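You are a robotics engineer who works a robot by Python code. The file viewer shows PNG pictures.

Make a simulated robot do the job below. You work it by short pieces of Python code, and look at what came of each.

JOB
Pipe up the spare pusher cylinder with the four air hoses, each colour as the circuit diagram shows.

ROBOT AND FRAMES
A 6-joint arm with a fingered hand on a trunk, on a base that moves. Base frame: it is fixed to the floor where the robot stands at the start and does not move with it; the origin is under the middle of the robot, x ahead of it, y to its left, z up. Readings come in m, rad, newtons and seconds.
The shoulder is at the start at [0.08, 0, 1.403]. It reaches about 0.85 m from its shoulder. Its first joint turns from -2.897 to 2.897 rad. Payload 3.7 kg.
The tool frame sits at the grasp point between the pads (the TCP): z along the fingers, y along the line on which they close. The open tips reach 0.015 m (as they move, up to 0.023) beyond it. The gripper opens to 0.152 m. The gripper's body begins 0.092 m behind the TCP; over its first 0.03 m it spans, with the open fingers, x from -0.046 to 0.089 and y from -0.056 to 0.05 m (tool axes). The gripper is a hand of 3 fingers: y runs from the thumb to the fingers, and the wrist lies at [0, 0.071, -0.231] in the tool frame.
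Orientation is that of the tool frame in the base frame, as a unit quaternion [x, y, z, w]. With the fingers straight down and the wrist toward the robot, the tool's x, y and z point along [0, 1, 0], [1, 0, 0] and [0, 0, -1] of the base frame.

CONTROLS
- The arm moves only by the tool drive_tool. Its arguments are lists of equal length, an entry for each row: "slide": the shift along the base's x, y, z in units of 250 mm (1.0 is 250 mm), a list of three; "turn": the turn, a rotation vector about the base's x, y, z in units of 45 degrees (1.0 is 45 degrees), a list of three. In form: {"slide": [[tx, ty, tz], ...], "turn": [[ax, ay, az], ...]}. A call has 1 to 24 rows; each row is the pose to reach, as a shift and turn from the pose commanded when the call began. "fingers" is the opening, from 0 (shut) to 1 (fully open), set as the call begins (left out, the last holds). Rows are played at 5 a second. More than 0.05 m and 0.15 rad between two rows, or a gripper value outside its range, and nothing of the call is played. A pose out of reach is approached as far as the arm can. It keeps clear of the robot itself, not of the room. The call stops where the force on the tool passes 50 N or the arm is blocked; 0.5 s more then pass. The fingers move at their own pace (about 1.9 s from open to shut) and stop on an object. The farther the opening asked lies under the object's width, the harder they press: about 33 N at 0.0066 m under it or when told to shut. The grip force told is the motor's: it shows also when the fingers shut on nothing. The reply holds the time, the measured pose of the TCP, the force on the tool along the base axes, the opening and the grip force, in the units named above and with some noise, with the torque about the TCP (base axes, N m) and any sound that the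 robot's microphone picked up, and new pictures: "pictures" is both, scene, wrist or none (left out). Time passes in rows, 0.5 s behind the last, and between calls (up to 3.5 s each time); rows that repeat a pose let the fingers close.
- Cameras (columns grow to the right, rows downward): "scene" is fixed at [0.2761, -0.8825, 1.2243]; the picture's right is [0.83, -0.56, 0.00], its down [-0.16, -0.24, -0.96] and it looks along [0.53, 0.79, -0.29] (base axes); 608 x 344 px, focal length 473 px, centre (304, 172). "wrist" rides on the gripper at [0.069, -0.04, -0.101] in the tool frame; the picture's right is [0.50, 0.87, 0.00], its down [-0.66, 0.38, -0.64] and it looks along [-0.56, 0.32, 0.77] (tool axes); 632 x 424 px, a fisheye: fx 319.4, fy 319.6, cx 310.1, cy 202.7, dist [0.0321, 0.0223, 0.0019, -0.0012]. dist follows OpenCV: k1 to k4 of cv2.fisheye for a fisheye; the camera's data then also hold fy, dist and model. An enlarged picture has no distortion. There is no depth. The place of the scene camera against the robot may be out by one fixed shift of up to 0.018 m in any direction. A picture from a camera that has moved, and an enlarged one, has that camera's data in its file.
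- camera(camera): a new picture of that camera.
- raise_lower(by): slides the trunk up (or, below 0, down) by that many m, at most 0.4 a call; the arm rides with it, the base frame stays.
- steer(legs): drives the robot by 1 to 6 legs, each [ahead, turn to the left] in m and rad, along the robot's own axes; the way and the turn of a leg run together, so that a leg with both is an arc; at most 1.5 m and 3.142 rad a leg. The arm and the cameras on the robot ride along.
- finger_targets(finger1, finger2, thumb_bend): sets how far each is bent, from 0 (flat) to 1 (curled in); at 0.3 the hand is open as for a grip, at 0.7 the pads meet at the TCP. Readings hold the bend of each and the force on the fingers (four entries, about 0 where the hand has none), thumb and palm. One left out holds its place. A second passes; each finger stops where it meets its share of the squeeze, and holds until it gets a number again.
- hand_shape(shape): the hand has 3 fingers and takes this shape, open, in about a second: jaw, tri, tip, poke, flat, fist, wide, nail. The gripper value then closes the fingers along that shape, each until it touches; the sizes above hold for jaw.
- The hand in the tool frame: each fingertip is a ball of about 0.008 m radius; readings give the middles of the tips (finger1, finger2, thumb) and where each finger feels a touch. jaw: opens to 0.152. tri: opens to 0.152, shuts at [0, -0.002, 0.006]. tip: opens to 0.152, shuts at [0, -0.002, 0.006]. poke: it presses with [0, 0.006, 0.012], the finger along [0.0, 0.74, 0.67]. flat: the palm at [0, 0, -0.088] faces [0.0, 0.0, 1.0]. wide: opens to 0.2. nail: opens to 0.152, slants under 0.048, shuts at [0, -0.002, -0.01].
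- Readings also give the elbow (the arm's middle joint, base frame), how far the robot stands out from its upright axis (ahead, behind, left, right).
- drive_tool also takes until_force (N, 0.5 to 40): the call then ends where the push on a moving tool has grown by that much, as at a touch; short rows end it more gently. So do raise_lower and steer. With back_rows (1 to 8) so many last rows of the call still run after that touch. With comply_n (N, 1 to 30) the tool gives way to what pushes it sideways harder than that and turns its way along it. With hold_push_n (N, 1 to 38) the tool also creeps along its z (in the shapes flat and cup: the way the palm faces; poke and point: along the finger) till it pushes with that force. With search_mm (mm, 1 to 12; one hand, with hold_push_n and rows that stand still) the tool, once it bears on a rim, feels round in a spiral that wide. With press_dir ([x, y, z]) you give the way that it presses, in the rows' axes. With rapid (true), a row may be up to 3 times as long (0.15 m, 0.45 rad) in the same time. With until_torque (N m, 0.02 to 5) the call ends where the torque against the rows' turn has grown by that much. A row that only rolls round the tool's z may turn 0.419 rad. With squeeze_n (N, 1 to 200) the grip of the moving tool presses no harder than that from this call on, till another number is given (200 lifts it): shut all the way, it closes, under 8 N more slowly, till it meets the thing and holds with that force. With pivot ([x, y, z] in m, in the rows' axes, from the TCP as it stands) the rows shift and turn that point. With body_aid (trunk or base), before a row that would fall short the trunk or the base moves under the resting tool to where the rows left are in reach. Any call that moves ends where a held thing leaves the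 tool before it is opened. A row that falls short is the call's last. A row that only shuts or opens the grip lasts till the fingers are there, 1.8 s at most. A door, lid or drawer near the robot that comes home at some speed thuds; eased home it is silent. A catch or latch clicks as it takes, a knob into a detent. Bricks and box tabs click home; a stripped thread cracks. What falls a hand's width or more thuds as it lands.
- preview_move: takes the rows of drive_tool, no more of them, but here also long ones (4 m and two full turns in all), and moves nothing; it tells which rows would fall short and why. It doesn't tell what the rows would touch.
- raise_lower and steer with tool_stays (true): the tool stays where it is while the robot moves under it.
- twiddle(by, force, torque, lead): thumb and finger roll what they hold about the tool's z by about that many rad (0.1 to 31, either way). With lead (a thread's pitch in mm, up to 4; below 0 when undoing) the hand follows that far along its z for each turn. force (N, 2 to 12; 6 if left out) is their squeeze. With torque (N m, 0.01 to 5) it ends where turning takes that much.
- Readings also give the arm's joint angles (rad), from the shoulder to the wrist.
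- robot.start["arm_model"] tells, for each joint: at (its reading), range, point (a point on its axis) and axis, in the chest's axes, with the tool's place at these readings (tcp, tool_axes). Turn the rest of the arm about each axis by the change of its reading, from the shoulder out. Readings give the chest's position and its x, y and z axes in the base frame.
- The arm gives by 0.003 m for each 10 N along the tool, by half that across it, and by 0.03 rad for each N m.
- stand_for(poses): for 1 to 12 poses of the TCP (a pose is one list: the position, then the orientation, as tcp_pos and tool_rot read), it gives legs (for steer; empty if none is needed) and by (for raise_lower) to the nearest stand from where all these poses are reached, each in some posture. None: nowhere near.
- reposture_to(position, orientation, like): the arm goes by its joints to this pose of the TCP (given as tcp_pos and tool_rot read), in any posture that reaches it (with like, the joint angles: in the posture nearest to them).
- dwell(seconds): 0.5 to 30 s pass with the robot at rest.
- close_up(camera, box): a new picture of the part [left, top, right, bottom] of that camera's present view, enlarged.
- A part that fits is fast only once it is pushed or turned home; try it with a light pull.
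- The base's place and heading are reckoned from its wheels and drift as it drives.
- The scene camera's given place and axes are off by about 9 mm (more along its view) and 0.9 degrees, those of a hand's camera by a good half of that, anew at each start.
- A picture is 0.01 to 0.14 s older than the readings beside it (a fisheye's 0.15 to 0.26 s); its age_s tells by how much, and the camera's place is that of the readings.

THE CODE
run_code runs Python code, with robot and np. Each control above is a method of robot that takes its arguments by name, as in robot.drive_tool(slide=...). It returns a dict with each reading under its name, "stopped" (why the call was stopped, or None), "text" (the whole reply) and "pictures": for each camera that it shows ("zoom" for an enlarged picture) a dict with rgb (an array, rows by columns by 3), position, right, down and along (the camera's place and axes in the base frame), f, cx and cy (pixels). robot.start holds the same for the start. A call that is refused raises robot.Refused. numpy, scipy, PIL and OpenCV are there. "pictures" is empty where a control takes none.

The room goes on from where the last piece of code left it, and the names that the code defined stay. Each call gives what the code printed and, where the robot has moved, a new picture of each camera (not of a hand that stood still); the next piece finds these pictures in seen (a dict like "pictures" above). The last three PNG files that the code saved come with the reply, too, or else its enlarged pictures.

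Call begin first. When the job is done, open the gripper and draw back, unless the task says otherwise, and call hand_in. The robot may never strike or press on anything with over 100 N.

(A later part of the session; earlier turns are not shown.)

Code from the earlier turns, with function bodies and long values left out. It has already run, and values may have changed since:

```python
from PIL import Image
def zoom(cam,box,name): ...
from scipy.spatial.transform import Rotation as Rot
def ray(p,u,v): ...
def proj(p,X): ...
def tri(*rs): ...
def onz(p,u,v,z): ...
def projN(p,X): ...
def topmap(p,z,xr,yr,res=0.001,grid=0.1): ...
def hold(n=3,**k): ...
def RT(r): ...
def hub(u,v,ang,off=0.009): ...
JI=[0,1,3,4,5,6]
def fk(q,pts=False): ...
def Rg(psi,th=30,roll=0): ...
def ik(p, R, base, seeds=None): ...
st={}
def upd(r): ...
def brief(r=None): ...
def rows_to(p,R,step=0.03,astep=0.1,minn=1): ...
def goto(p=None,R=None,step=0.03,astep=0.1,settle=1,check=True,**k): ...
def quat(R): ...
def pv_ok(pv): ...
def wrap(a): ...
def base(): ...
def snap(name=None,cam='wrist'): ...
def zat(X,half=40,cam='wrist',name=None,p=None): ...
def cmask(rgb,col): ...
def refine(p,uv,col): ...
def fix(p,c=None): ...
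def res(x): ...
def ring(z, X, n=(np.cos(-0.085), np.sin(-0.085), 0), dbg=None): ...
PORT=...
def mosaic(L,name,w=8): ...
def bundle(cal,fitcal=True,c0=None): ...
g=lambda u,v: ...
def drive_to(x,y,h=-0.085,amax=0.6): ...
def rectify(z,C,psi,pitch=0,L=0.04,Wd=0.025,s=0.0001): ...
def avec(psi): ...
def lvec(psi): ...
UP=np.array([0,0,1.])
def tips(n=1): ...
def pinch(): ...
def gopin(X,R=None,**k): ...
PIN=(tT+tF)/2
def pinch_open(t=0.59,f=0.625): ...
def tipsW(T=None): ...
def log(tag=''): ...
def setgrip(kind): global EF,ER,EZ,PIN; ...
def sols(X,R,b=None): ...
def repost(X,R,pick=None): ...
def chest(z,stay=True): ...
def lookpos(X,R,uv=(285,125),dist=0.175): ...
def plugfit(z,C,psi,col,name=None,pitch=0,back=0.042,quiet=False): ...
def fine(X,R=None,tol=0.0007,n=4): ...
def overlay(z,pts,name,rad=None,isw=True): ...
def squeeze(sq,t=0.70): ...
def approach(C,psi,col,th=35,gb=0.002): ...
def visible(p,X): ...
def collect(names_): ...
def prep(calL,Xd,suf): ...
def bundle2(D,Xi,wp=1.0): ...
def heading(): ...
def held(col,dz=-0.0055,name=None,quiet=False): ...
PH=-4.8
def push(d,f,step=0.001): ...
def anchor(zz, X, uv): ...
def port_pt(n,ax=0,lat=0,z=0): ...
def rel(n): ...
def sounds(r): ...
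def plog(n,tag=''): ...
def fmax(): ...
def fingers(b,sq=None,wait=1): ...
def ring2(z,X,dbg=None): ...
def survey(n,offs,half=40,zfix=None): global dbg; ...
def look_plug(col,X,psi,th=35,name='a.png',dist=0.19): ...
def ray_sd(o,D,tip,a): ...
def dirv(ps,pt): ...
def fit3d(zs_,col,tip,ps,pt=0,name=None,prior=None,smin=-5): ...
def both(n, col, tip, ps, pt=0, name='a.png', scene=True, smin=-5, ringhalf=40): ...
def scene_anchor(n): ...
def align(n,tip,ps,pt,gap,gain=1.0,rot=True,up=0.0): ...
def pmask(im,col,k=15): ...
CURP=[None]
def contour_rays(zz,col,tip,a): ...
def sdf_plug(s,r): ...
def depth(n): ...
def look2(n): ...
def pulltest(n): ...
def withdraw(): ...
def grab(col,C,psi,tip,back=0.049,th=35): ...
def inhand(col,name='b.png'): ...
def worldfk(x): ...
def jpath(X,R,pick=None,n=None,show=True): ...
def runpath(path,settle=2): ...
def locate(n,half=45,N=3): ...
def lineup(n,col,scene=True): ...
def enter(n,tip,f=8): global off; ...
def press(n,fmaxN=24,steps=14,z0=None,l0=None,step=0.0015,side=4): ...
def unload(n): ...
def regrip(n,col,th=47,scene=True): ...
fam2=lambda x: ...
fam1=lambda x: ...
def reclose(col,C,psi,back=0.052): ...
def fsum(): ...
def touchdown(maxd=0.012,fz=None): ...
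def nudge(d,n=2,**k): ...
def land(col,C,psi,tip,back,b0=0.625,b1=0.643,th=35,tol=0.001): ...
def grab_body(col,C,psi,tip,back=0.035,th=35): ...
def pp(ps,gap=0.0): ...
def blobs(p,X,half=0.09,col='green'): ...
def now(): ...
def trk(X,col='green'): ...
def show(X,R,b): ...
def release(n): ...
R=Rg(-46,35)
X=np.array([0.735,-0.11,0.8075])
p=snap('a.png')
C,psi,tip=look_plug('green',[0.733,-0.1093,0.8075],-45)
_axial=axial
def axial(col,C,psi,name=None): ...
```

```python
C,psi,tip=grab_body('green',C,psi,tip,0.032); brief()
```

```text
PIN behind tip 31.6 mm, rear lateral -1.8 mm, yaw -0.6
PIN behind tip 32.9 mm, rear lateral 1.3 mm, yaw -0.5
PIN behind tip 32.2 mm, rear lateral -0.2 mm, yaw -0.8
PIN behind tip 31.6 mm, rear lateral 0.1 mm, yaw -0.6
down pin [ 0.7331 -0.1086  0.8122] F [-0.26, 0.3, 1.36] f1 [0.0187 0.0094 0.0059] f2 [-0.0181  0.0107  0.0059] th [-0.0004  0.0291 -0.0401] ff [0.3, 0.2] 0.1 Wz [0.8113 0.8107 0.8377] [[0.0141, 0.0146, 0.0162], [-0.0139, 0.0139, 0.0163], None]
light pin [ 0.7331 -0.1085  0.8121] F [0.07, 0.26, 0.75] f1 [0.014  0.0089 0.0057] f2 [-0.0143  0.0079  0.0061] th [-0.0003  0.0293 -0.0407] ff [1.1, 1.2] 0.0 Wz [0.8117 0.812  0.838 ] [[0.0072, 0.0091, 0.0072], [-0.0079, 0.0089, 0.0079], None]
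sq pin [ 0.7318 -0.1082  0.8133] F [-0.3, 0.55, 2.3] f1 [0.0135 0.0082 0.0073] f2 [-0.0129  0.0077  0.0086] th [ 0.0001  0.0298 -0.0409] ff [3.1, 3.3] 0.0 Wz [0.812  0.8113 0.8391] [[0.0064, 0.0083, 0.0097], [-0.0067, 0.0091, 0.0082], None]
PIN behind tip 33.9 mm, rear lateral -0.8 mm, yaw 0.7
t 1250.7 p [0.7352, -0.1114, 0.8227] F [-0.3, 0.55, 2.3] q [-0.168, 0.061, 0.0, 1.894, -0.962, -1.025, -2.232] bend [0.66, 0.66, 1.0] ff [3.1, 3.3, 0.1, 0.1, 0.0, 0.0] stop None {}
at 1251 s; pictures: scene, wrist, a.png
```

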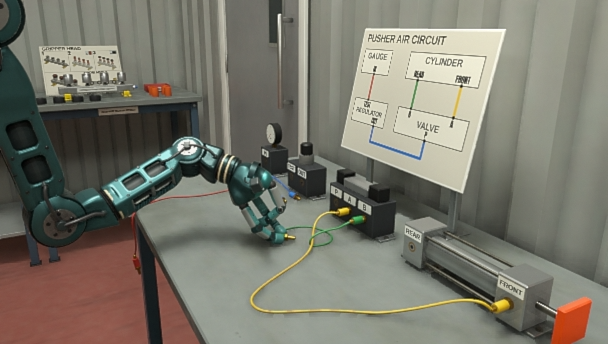

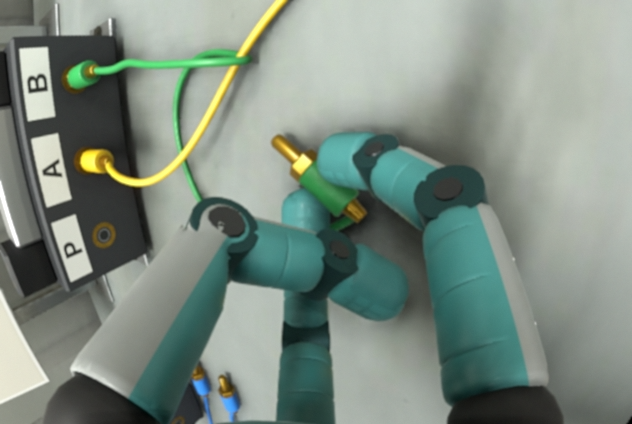

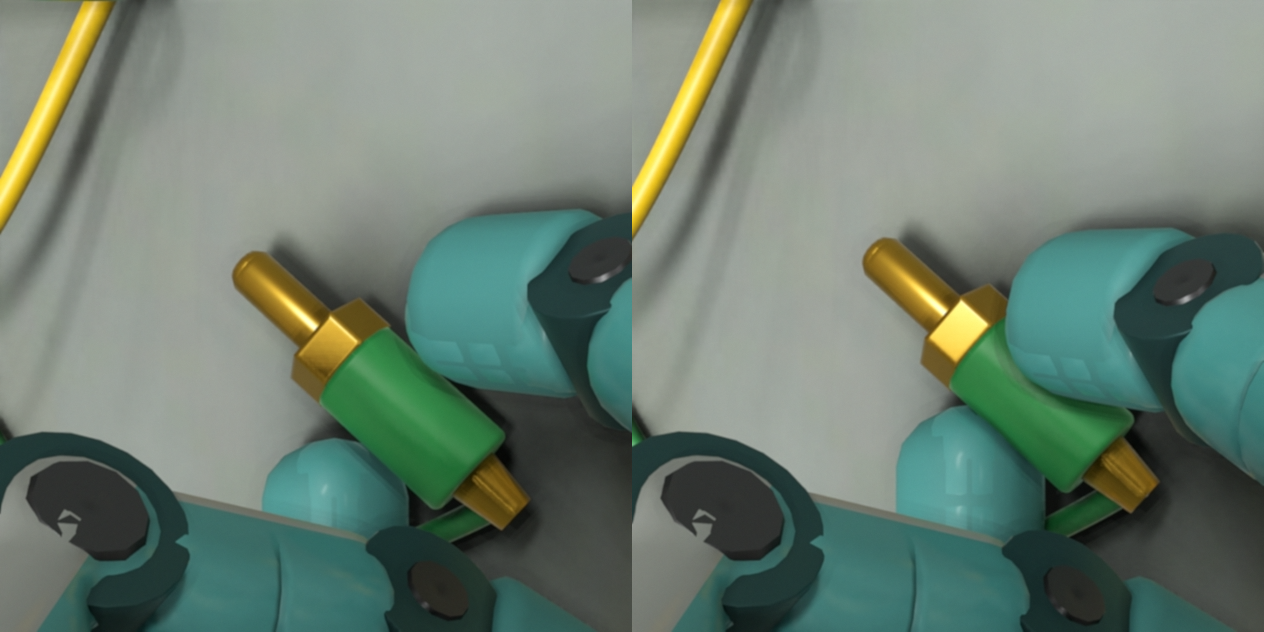

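```python
nudge([0,0,0.006],3); nudge([0,0,0.012],3); log()
R=Rg(-50,35); gopin([0.68,-0.10,0.835],R,step=0.007); log(); z1=zat(np.array([0.75,-0.15,0.82]),36,'scene')
gopin([0.62,-0.11,0.84],R,step=0.007,settle=2); log(); z2=zat(np.array([0.75,-0.15,0.82]),36,'scene')
Image.fromarray(np.vstack([z1['rgb'],z2['rgb']])).save('a.png'); brief()
```

```text
pin [ 0.7316 -0.1084  0.8296] F [0.23, -0.13, -0.3] f1 [0.0133 0.0073 0.0071] f2 [-0.0129  0.0077  0.0086] th [ 0.0001  0.0299 -0.0406] ff [2.2, 2.0] 0.1 Wz [0.829  0.8276 0.8552] [[0.0074, 0.0089, 0.0089], [-0.0067, 0.0088, 0.0104], None]
 pin [ 0.6802 -0.0999  0.8364] F [-0.4, -0.5, 0.0] f1 [0.0133 0.0073 0.0071] f2 [-0.0129  0.0077  0.0086] th [ 0.0001  0.0299 -0.0406] ff [2.1, 2.0] 0.1 Wz [0.8358 0.8343 0.8618] [[0.0065, 0.0093, 0.0095], [-0.0075, 0.0092, 0.0097], None]
 pin [ 0.6206 -0.1104  0.838 ] F [0.17, 0.35, -0.3] f1 [0.0133 0.0073 0.0071] f2 [-0.0129  0.0077  0.0086] th [-0.0003  0.0289 -0.0396] ff [2.0, 2.0] 0.1 Wz [0.8374 0.8359 0.8633] [[0.0078, 0.0088, 0.0093], [-0.0066, 0.0089, 0.0106], None]
t 1257.4 p [0.6236, -0.114, 0.8474] F [0.17, 0.35, -0.3] q [-0.271, -0.178, 0.0, 2.251, -1.073, -1.271, -2.22] bend [0.66, 0.66, 1.0] ff [2.0, 2.0, 0.0, 0.0, 0.1, 0.1] stop None {}
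at 1257 s; pictures: scene, wrist, a.png
```

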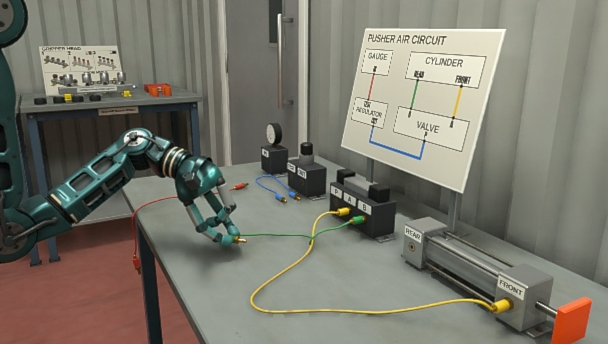

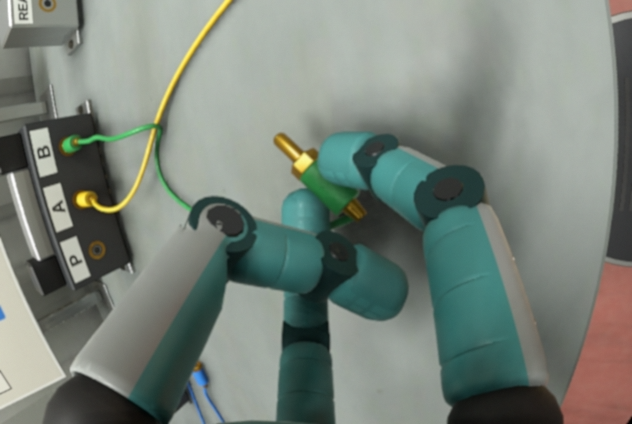

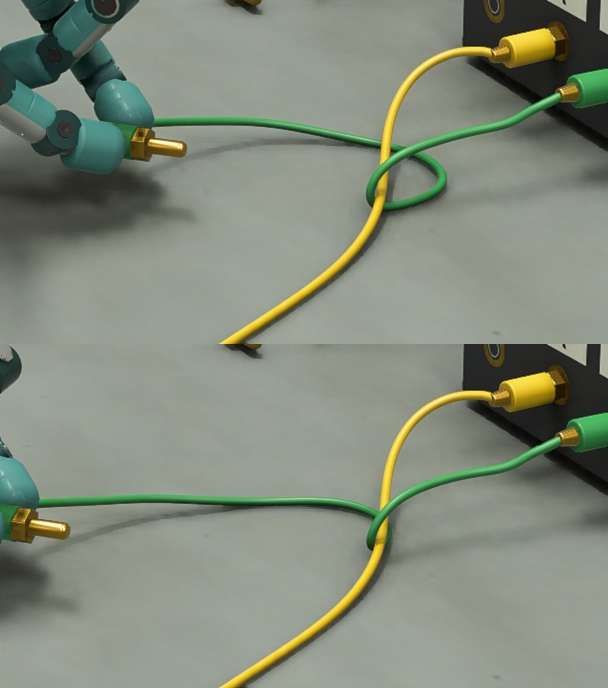

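```python
gopin([0.595,-0.11,0.845],step=0.005,settle=2); log(); z1=zat(np.array([0.75,-0.15,0.82]),36,'scene')
gopin([0.578,-0.115,0.85],step=0.004,settle=2); log(); z2=zat(np.array([0.75,-0.15,0.82]),36,'scene')
Image.fromarray(np.vstack([z1['rgb'],z2['rgb']])).save('a.png'); brief()
```

```text
pin [ 0.595  -0.1107  0.846 ] F [0.27, 0.16, -0.13] f1 [0.0133 0.0073 0.0071] f2 [-0.0129  0.0077  0.0086] th [-0.0004  0.0305 -0.0403] ff [2.2, 2.0] 0.0 Wz [0.8454 0.8439 0.8709] [[0.0077, 0.0091, 0.0086], [-0.0073, 0.0087, 0.0106], None]
 pin [ 0.5775 -0.1135  0.8494] F [-0.28, 0.13, -0.01] f1 [0.0133 0.0073 0.0071] f2 [-0.0129  0.0077  0.0086] th [-0.0004  0.0305 -0.0403] ff [2.0, 2.0] 0.0 Wz [0.8488 0.8473 0.8743] [[0.0067, 0.0084, 0.0089], [-0.0071, 0.008, 0.0104], None]
t 1260.7 p [0.5805, -0.1171, 0.8588] F [-0.28, 0.13, -0.01] q [-0.291, -0.295, 0.0, 2.396, -1.08, -1.3, -2.236] bend [0.66, 0.66, 1.0] ff [2.0, 2.0, 0.0, 0.1, 0.0, 0.0] stop None {}
at 1261 s; pictures: scene, wrist, a.png
```

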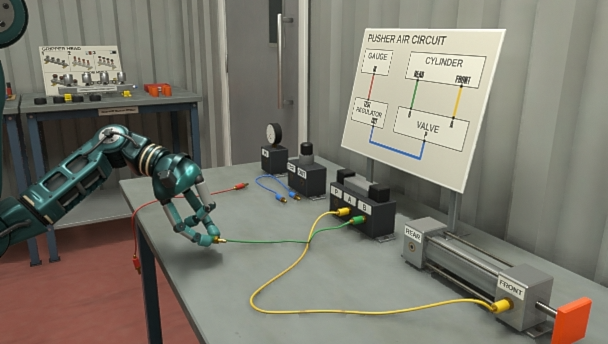

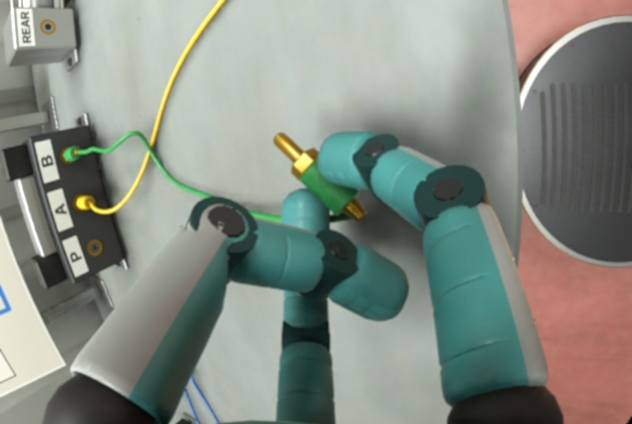

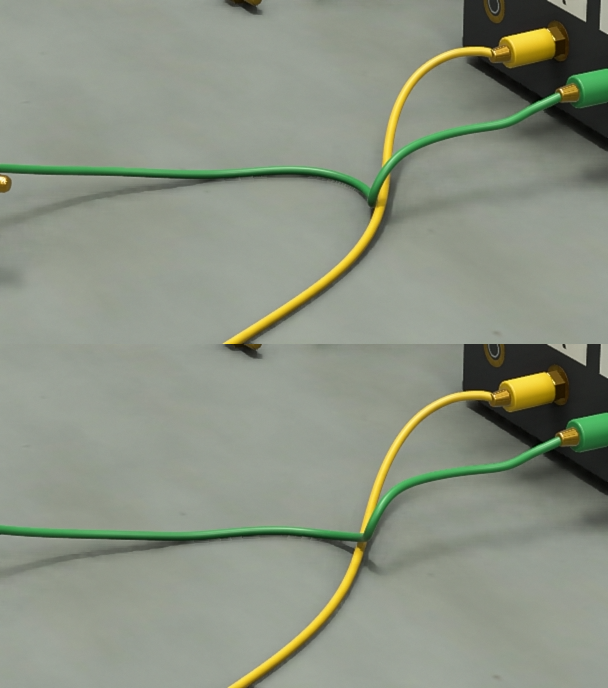

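```python
R=Rg(-55,35)
for X in ([0.59,-0.20,0.858],[0.62,-0.28,0.858],[0.68,-0.33,0.85]):
    gopin(X,R,step=0.01)
log(); z1=zat(np.array([0.75,-0.25,0.82]),46,'scene')
gopin([0.755,-0.335,0.835],R,step=0.008,settle=2); log(); z2=zat(np.array([0.75,-0.25,0.82]),46,'scene')
Image.fromarray(np.vstack([z1['rgb'],z2['rgb']])).save('a.png'); brief()
```

```text
pin [ 0.6808 -0.3299  0.8502] F [-0.1, -0.8, 0.0] f1 [0.0133 0.0073 0.0071] f2 [-0.0129  0.0077  0.0086] th [-0.0002  0.0292 -0.0406] ff [2.1, 1.9] 0.0 Wz [0.8495 0.8482 0.876 ] [[0.0072, 0.0085, 0.0092], [-0.0073, 0.0083, 0.0097], None]
 pin [ 0.7547 -0.336   0.8355] F [0.04, 0.41, -0.27] f1 [0.0133 0.0073 0.0071] f2 [-0.0129  0.0077  0.0086] th [ 0.001   0.0299 -0.0399] ff [2.1, 2.0] 0.1 Wz [0.835  0.8333 0.8604] [[0.0069, 0.0091, 0.009], [-0.0073, 0.0086, 0.0108], None]
t 1269.8 p [0.7574, -0.3398, 0.8449] F [0.04, 0.41, -0.27] q [0.36, 0.344, 0.0, 1.595, -0.709, -0.803, -2.468] bend [0.66, 0.66, 1.0] ff [2.1, 2.0, 0.0, 0.1, 0.1, 0.1] stop None {}
at 1270 s; pictures: scene, wrist, a.png
```

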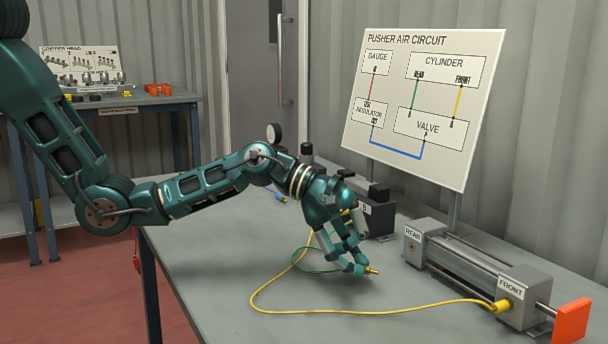

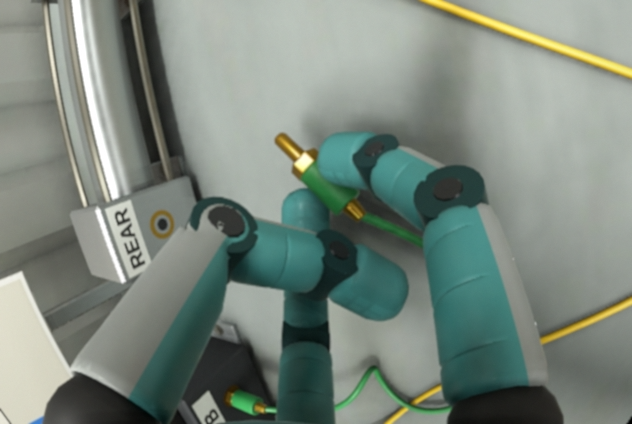

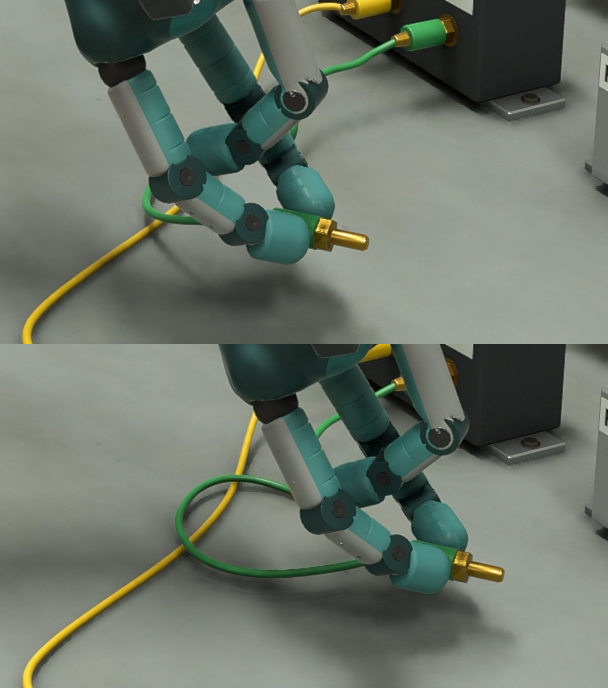

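```python
gopin([0.755,-0.335,0.8185],R,step=0.004,settle=2); log()
for i in range(10):
    if st['r']['mean force'][2]>0.9 or pinch()[2]<0.8125: break
    nudge([0,0,-0.0012],1)
log('on table')
psi=heading(); C=pinch()+0.0015*avec(psi); C[2]=0.8075
C,psi,tip,ax,lat,za=axial('green',C,psi)
fingers(0.64,12); nudge([0,0,0.0012],1); log('open'); C,psi,tip,ax,lat,zb=axial('green',C,psi)
Image.fromarray(np.hstack([za['rgb'],zb['rgb']])).save('b.png')
for i in range(4):
    e=(ax-0.049)*avec(psi)+lat*lvec(psi)
    if abs(ax-0.049)<0.001 and abs(lat)<0.0012: break
    nudge(e,3); C,psi,tip,ax,lat,za=axial('green',C,psi)
touchdown(); log('down'); C,psi,tip,ax,lat,za=axial('green',C,psi); Image.fromarray(za['rgb']).save('a.png')
```

```text
pin [ 0.7553 -0.3355  0.8194] F [-0.1, -0.47, -0.41] f1 [0.0133 0.0073 0.0071] f2 [-0.0129  0.0077  0.0086] th [ 0.0007  0.0292 -0.0406] ff [2.2, 1.9] 0.1 Wz [0.8188 0.8173 0.8453] [[0.0071, 0.0091, 0.0089], [-0.0066, 0.0083, 0.0101], None]
on table pin [ 0.7541 -0.3344  0.8122] F [0.44, 0.35, 1.76] f1 [0.0125 0.0068 0.007 ] f2 [-0.0129  0.0077  0.0086] th [ 0.0007  0.0292 -0.0406] ff [2.8, 2.8] 0.1 Wz [0.812  0.8101 0.8381] [[0.007, 0.0075, 0.0095], [-0.0072, 0.0093, 0.0104], None]
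PIN behind tip 33.5 mm, rear lateral -1.7 mm, yaw 0.4
open pin [ 0.7546 -0.3337  0.8134] F [-0.07, -0.14, 0.13] f1 [0.0141 0.0078 0.0083] f2 [-0.016   0.0093  0.0083] th [ 0.0001  0.0304 -0.0397] ff [0.2, 0.1] 0.1 Wz [0.8115 0.8107 0.8378] 
PIN behind tip 33.1 mm, rear lateral -0.3 mm, yaw -3.1
PIN behind tip 47.8 mm, rear lateral 1.4 mm, yaw -1.0
PIN behind tip 49.0 mm, rear lateral 2.8 mm, yaw -3.0
PIN behind tip 49.5 mm, rear lateral 3.8 mm, yaw -2.8
PIN behind tip 48.9 mm, rear lateral -1.3 mm, yaw -3.0
down pin [ 0.7519 -0.3159  0.8118] F [0.02, 0.14, -0.48] f1 [0.0174 0.0097 0.0062] f2 [-0.0161  0.0083  0.0069] th [ 0.0001  0.0304 -0.0397] ff [0.1, 0.2] 0.0 Wz [0.8105 0.8108 0.8362] 
PIN behind tip 48.7 mm, rear lateral -1.2 mm, yaw -2.9
at 1286 s; pictures: scene, wrist, b.png, a.png
```

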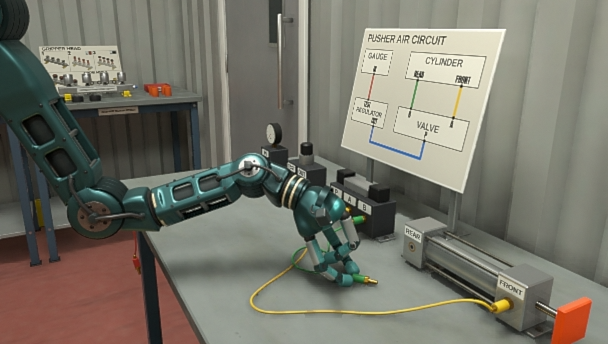

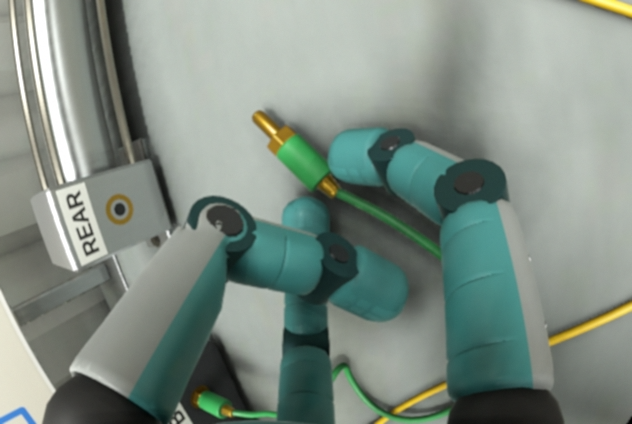

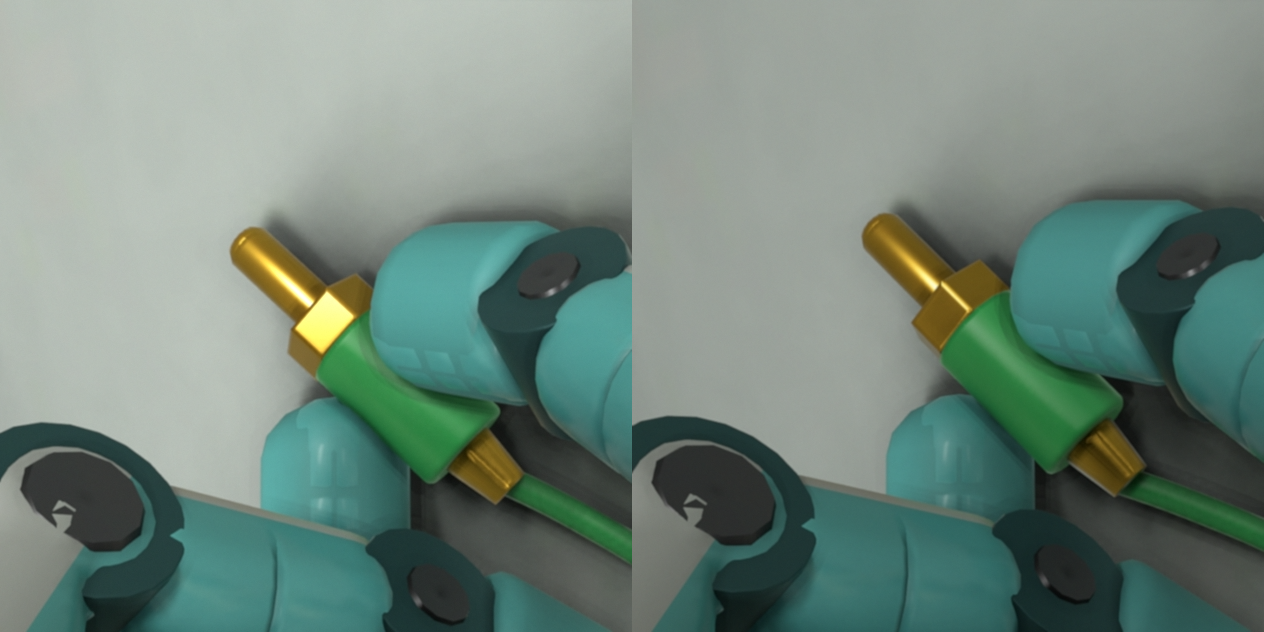

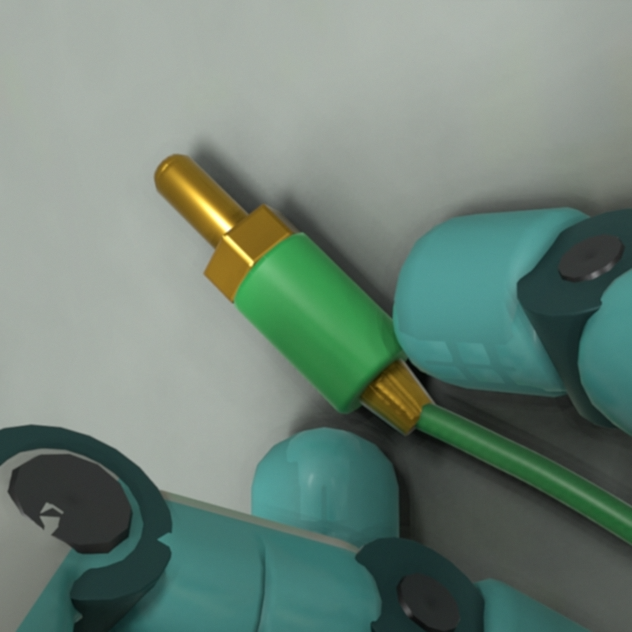

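```python
fingers(0.668,9); log(); 
if fmax()<0.6: nudge([0,0,-0.001],1); log()
fingers(0.70,9,2); log('closed'); C,psi,tip,ax,lat,zb=axial('green',C,psi); Image.fromarray(zb['rgb']).save('a.png')
```

```text
pin [ 0.7519 -0.3159  0.8118] F [-0.13, 0.04, -0.17] f1 [0.0138 0.008  0.0063] f2 [-0.0142  0.0078  0.0055] th [ 0.0004  0.0297 -0.0416] ff [0.0, 0.0] 0.0 Wz [0.8114 0.8122 0.8382] 
 pin [ 0.7519 -0.3163  0.8109] F [-0.32, 0.04, 0.4] f1 [0.0138 0.008  0.0063] f2 [-0.0142  0.0078  0.0055] th [-0.0004  0.0291 -0.0412] ff [0.2, 0.1] 0.0 Wz [0.8105 0.8113 0.8373] 
closed pin [ 0.7516 -0.3158  0.8109] F [0.09, 0.01, 0.61] f1 [0.0094 0.0055 0.0078] f2 [-0.0078  0.0052  0.0067] th [-0.0005  0.0291 -0.0424] ff [2.5, 3.1] 0.1 Wz [0.8107 0.8118 0.8383] [[0.004, 0.0059, 0.0114], [-0.003, 0.0053, 0.0101], None]
PIN behind tip 56.4 mm, rear lateral -0.4 mm, yaw -2.0
at 1293 s; pictures: scene, wrist, a.png
```

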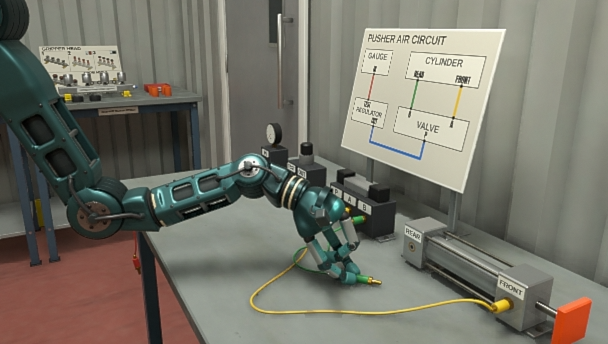

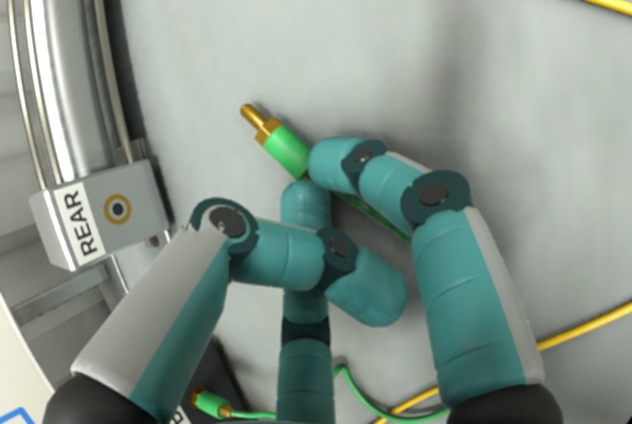

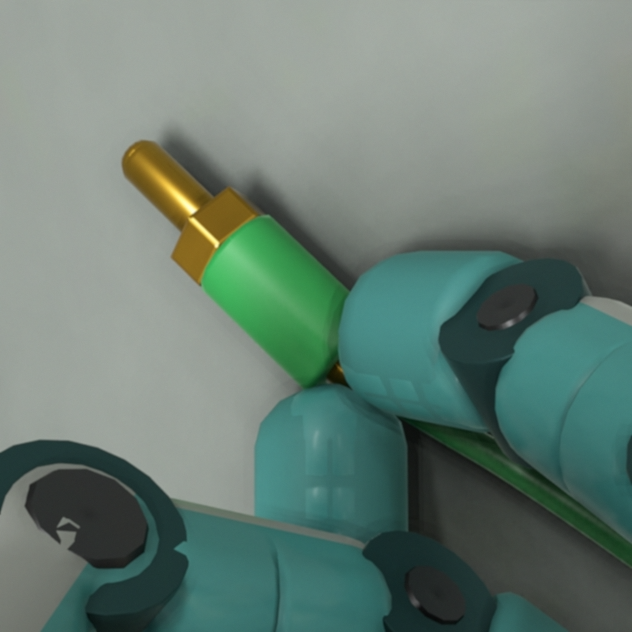

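```python
fingers(0.712,15); log('sq')
for i in range(3): nudge([0,0,0.005],2); log()
CURP[0]=None; inhand('green'); zat(pinch()+[0.01,-0.01,0],20,'scene','c.png')
for cz in (1.18,1.21,1.24):
    bb=list(base()); bb[3]=cz
    for th in (35,44,47): print(cz,th,show(port_pt('REAR',-0.03)+[0.01,0.005,0],Rg(PH,th),bb))
```

```text
sq pin [ 0.7517 -0.3159  0.8107] F [0.03, 0.3, -0.7] f1 [0.0078 0.0047 0.0053] f2 [-0.0083  0.0051  0.0058] th [-0.0002  0.0279 -0.045 ] ff [4.3, 5.6] 0.0 Wz [0.8131 0.8124 0.8409] [[0.0028, 0.0055, 0.0082], [-0.0025, 0.0053, 0.009], None]
 pin [ 0.7513 -0.3175  0.8153] F [0.02, -0.14, 0.07] f1 [0.0078 0.0047 0.0053] f2 [-0.0083  0.0051  0.0058] th [-0.0002  0.0279 -0.045 ] ff [4.2, 5.2] 0.1 Wz [0.8177 0.817  0.8455] [[0.0029, 0.0046, 0.0108], [-0.0041, 0.0055, 0.0094], None]
 pin [ 0.7521 -0.3162  0.8207] F [0.07, -0.18, -0.03] f1 [0.0078 0.0047 0.0053] f2 [-0.0083  0.0051  0.0058] th [-0.0002  0.0279 -0.045 ] ff [4.2, 5.1] 0.1 Wz [0.8231 0.8224 0.8509] [[0.0031, 0.0046, 0.0104], [-0.0023, 0.0058, 0.0102], None]
 pin [ 0.7534 -0.3165  0.8243] F [0.34, 0.3, -0.49] f1 [0.0078 0.0047 0.0053] f2 [-0.0083  0.0051  0.0058] th [-0.0002  0.0279 -0.045 ] ff [4.2, 5.1] 0.1 Wz [0.8267 0.826  0.8545] [[0.0031, 0.005, 0.0097], [-0.0026, 0.0061, 0.0094], None]
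in hand: tip ax 54.3 lat -1.6 up -6.7, yaw -0.7 pitch -4.0 rms 0.07 [197]
1.18 35 [[0.61, 0.67, 1.29, 0.8, -0.88, 2.38], [0.61, 0.67, 1.29, -2.34, 0.88, -0.76]]
1.18 44 [[0.63, 0.59, 1.32, 1.02, -0.77, 2.2], [0.63, 0.59, 1.32, -2.12, 0.77, -0.94]]
1.18 47 [[0.64, 0.57, 1.32, 1.11, -0.74, 2.12], [0.64, 0.57, 1.32, -2.03, 0.74, -1.02]]
1.21 35 [[0.61, 0.65, 1.21, 0.86, -0.82, 2.29], [0.61, 0.65, 1.21, -2.28, 0.82, -0.86]]
1.21 44 [[0.63, 0.57, 1.23, 1.12, -0.72, 2.07], [0.63, 0.57, 1.23, -2.02, 0.72, -1.07]]
1.21 47 [[0.64, 0.55, 1.23, 1.22, -0.7, 1.97], [0.64, 0.55, 1.23, -1.92, 0.7, -1.17]]
1.24 35 [[0.61, 0.64, 1.12, 0.95, -0.75, 2.17], [0.61, 0.64, 1.12, -2.19, 0.75, -0.97]]
1.24 44 [[0.63, 0.57, 1.13, 1.24, -0.68, 1.91], [0.63, 0.57, 1.13, -1.9, 0.68, -1.23]]
1.24 47 [[0.64, 0.55, 1.12, 1.36, -0.66, 1.8], [0.64, 0.55, 1.12, -1.79, 0.66, -1.34]]
at 1298 s; pictures: scene, wrist, b.png, c.png
```

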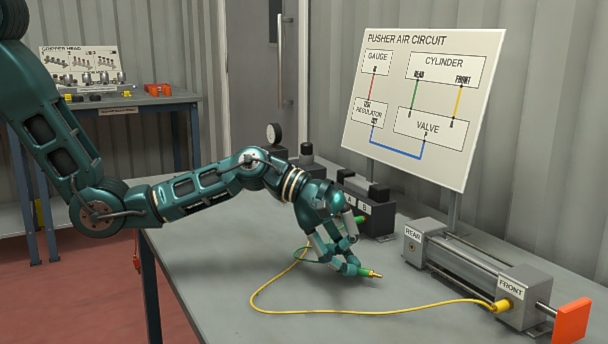

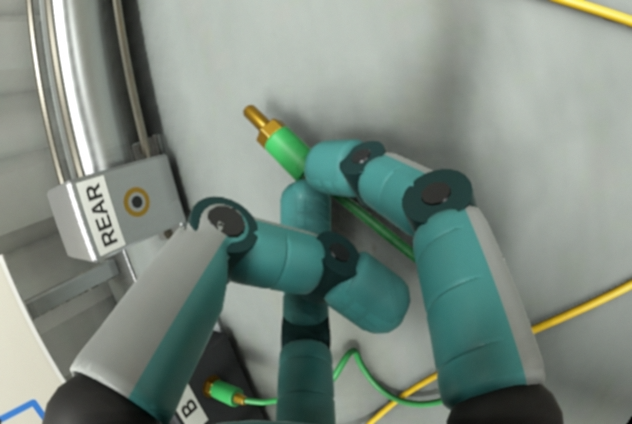

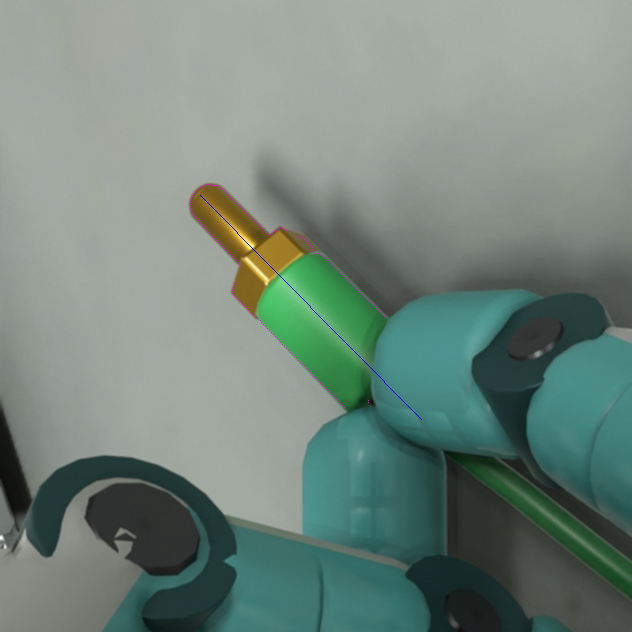

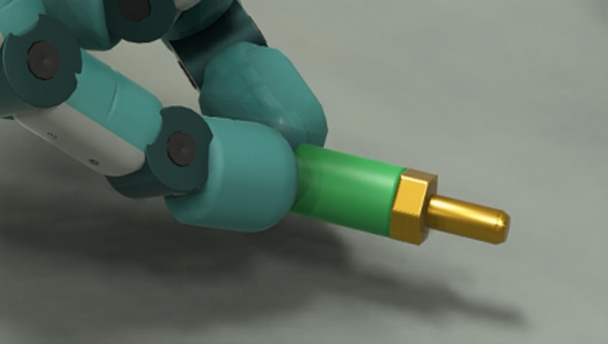

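```python
PORT['REAR']=np.array([0.880,-0.342,0.841])
gopin([0.75,-0.32,0.865],step=0.008,settle=2); log()
path=jpath(port_pt('REAR',-0.11,0,0.022),Rg(PH,41),pick=lambda x:(x[3]>0)*10)
for p_,R_ in path[::5]: print(np.round(p_+R_@PIN,3), np.round(R_[:,2],2))
```

```text
pin [ 0.7484 -0.3208  0.8653] F [0.02, -0.49, 0.12] f1 [0.0078 0.0047 0.0053] f2 [-0.0083  0.0051  0.0058] th [-0.0002  0.0279 -0.045 ] ff [4.1, 5.0] 0.0 Wz [0.8676 0.867  0.8955] [[0.0025, 0.0051, 0.0104], [-0.0025, 0.0062, 0.0095], None]
q [ 0.333  0.333  1.721 -0.67  -0.904 -2.534] -> [ 0.73  0.39  1.54 -2.12  0.89 -0.94] n 38 pinch path [[0.752, -0.331, 0.875], [0.773, -0.378, 0.934], [0.793, -0.395, 0.984], [0.812, -0.388, 1.007], [0.823, -0.368, 0.992], [0.816, -0.349, 0.942], [0.78, -0.335, 0.875]]
[ 0.752 -0.331  0.875] [ 0.36 -0.5  -0.79]
[ 0.77  -0.372  0.924] [ 0.5  -0.62 -0.61]
[ 0.786 -0.393  0.97 ] [ 0.62 -0.66 -0.43]
[ 0.802 -0.394  1.   ] [ 0.72 -0.62 -0.31]
[ 0.817 -0.382  1.006] [ 0.81 -0.52 -0.27]
[ 0.824 -0.365  0.985] [ 0.86 -0.38 -0.34]
[ 0.816 -0.349  0.942] [ 0.84 -0.24 -0.49]
[ 0.788 -0.337  0.886] [ 0.72 -0.11 -0.68]
at 1300 s; pictures: scene, wrist
```

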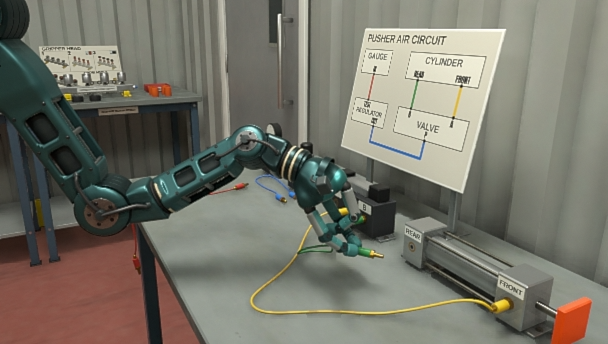

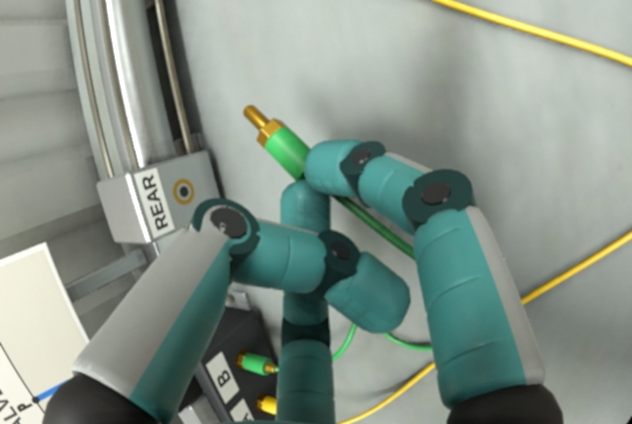

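```python
from scipy.optimize import least_squares
def jpath2(X,R,pick=None,bump=0.03,n=None):
    S=sols(X,R); assert S,'no ik'
    q0_=np.array(st['r']['joint angles'])[JI]; S.sort(key=pick or (lambda x:np.abs(x-q0_).max())); q1=S[0]
    n=n or int(np.ceil(np.abs(q1-q0_).max()/0.05))+2
    p0,R0=worldfk(q0_); dp=st['p']-p0; dw=Rot.from_matrix(st['R']@R0.T).as_rotvec(); path=[]; X0=p0+R0@PIN; X=np.array(X); x=q0_[:3]; Q=[]
    for i in range(1,n+1):
        f=i/n; qw=(q0_+(q1-q0_)*f)[3:]; T=X0+(X-X0)*f+UP*bump*np.sin(np.pi*f)
        def e(x):
            p,Rr=worldfk(np.r_[x,qw]); return p+Rr@PIN-T
        x=least_squares(e,x).x; p,Rr=worldfk(np.r_[x,qw]); Q.append(np.r_[x,qw])
        path.append((p+dp*(1-f),Rot.from_rotvec(dw*(1-f)).as_matrix()@Rr))
    for k in range(0,n,max(1,n//6)):
        p,Rr=path[k]; print(np.round(Q[k],2),'pinch',np.round(p+Rr@PIN,3),'wrist',np.round(p+Rr@[0,0.071,-0.231],3),'z',np.round(Rr[:,2],2),'y',np.round(Rr[:,1],2))
    return path
path=jpath2(port_pt('REAR',-0.11,0,0.022),Rg(PH,41),pick=lambda x:(x[3]>0)*10,bump=0.04)
```

```text
[ 0.33  0.31  1.74 -0.71 -0.86 -2.49] pinch [ 0.749 -0.321  0.869] wrist [ 0.635 -0.164  1.017] z [ 0.36 -0.49 -0.79] y [-0.45  0.65 -0.61]
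[ 0.34  0.19  1.78 -0.94 -0.57 -2.24] pinch [ 0.752 -0.323  0.887] wrist [ 0.606 -0.154  0.984] z [ 0.53 -0.58 -0.62] y [-0.35  0.51 -0.78]
[ 0.4   0.12  1.77 -1.16 -0.29 -1.99] pinch [ 0.756 -0.325  0.9  ] wrist [ 0.581 -0.166  0.958] z [ 0.66 -0.58 -0.48] y [-0.32  0.36 -0.88]
[ 0.5   0.11  1.74 -1.39 -0.   -1.74] pinch [ 0.759 -0.327  0.904] wrist [ 0.56  -0.192  0.945] z [ 0.76 -0.51 -0.41] y [-0.33  0.24 -0.91]
[ 0.61  0.14  1.71 -1.62  0.28 -1.49] pinch [ 0.763 -0.329  0.899] wrist [ 0.546 -0.228  0.946] z [ 0.81 -0.39 -0.43] y [-0.41  0.15 -0.9 ]
[ 0.7   0.22  1.66 -1.85  0.56 -1.24] pinch [ 0.766 -0.331  0.885] wrist [ 0.544 -0.268  0.963] z [ 0.8  -0.24 -0.55] y [-0.54  0.09 -0.83]
[ 0.73  0.36  1.57 -2.08  0.85 -0.99] pinch [ 0.77  -0.332  0.866] wrist [ 0.563 -0.309  0.994] z [ 0.69 -0.08 -0.72] y [-0.72  0.06 -0.69]
at 1300 s; pictures: none, as the robot has not moved
```

```python
runpath(path); brief(); log(); n='REAR'; chest(1.22,True); locate(n); zs=scene_anchor(n); Image.fromarray(zs['rgb']).save('c.png'); zat(PORT[n],45,name='b.png'); brief()
```

```text
t 1308.0 p [0.7737, -0.3334, 0.8723] F [0.29, -0.08, -0.43] q [0.733, 0.396, 0.0, 1.532, -2.114, 0.892, -0.949] bend [0.7, 0.7, 1.0] ff [4.3, 6.5, 0.1, 0.0, 0.1, 0.0] stop None {}
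 pin [ 0.7701 -0.3331  0.8625] F [0.29, -0.08, -0.43] f1 [0.0075 0.0038 0.0052] f2 [-0.0069  0.0042  0.0045] th [-0.0002  0.0279 -0.045 ] ff [4.3, 6.5] 0.1 Wz [0.8659 0.8661 0.888 ] [[0.0048, 0.0036, 0.0126], [-0.0033, 0.006, 0.0119], None]
REAR [ 0.8775 -0.3365  0.8413] e 0.4
REAR [ 0.8767 -0.3373  0.8389] e 0.3
REAR [ 0.8781 -0.3376  0.8394] e 0.4
scene anchor [327.0025 170.3337] 0.009354415881541588 0.463700964327316 [-0.0025  0.0021 -0.001 ]
t 1310.3 p [0.7725, -0.3343, 0.8713] F [0.02, 0.0, -0.21] q [0.733, 0.412, 0.0, 1.59, -2.161, 0.932, -0.871] bend [0.7, 0.7, 1.0] ff [4.4, 6.6, 0.0, 0.1, 0.1, 0.1] stop None {}
at 1310 s; pictures: scene, wrist, c.png, b.png
```

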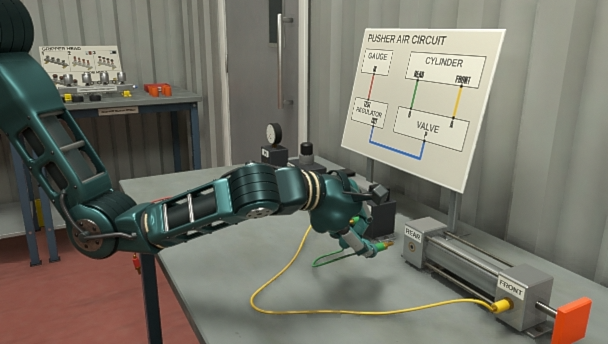

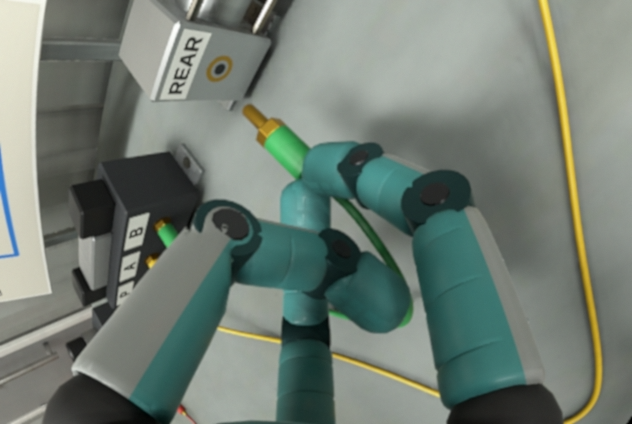

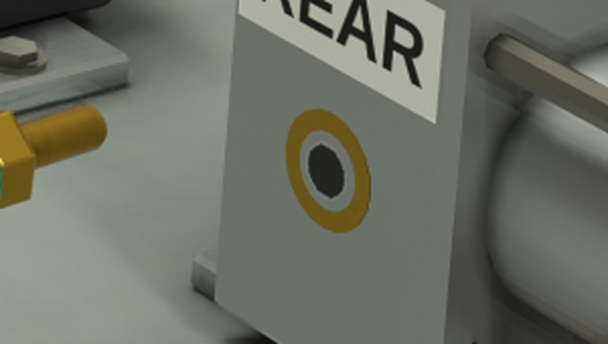

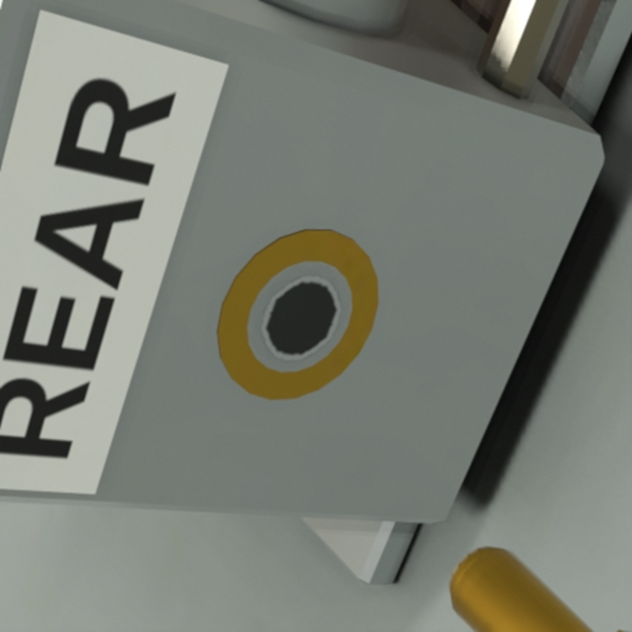

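```python
chest(1.245,True); tip,ps,pt=lineup('REAR','green'); log(); brief(); look2('REAR')
```

```text
in hand: tip ax 54.9 lat -2.7 up -0.1, yaw -2.9 pitch 6.5 rms 0.05 [208]
tip ax -18.1 lat 1.0 up 1.8 mm, yaw -1.2 pitch 3.4 rms 0.11 [232, 151] shift [-0.1181 -0.9447 -0.5862] ring [-0.9032  0.4545  1.5819]
tip ax -10.5 lat -0.7 up -0.2 mm, yaw -0.1 pitch 0.1 rms 0.11 [236, 133] shift [0.6166 0.3551 0.7132] ring [-1.4459 -0.8514  0.2508]
 pin [ 0.8114 -0.3332  0.8426] F [0.07, 0.35, -0.28] f1 [0.0075 0.0038 0.0052] f2 [-0.0069  0.0042  0.0045] th [-0.0002  0.0279 -0.045 ] ff [4.5, 6.4] 0.0 Wz [0.8458 0.846  0.8707] [[0.0037, 0.0042, 0.0129], [-0.0035, 0.0054, 0.0118], None]
t 1314.6 p [0.8156, -0.3334, 0.8522] F [0.07, 0.35, -0.28] q [0.66, 0.506, 0.0, 1.309, -2.133, 0.824, -1.0] bend [0.7, 0.7, 1.0] ff [4.5, 6.4, 0.1, 0.1, 0.0, 0.1] stop None {}
at 1315 s; pictures: scene, wrist, a.png, b.png, c.png
```

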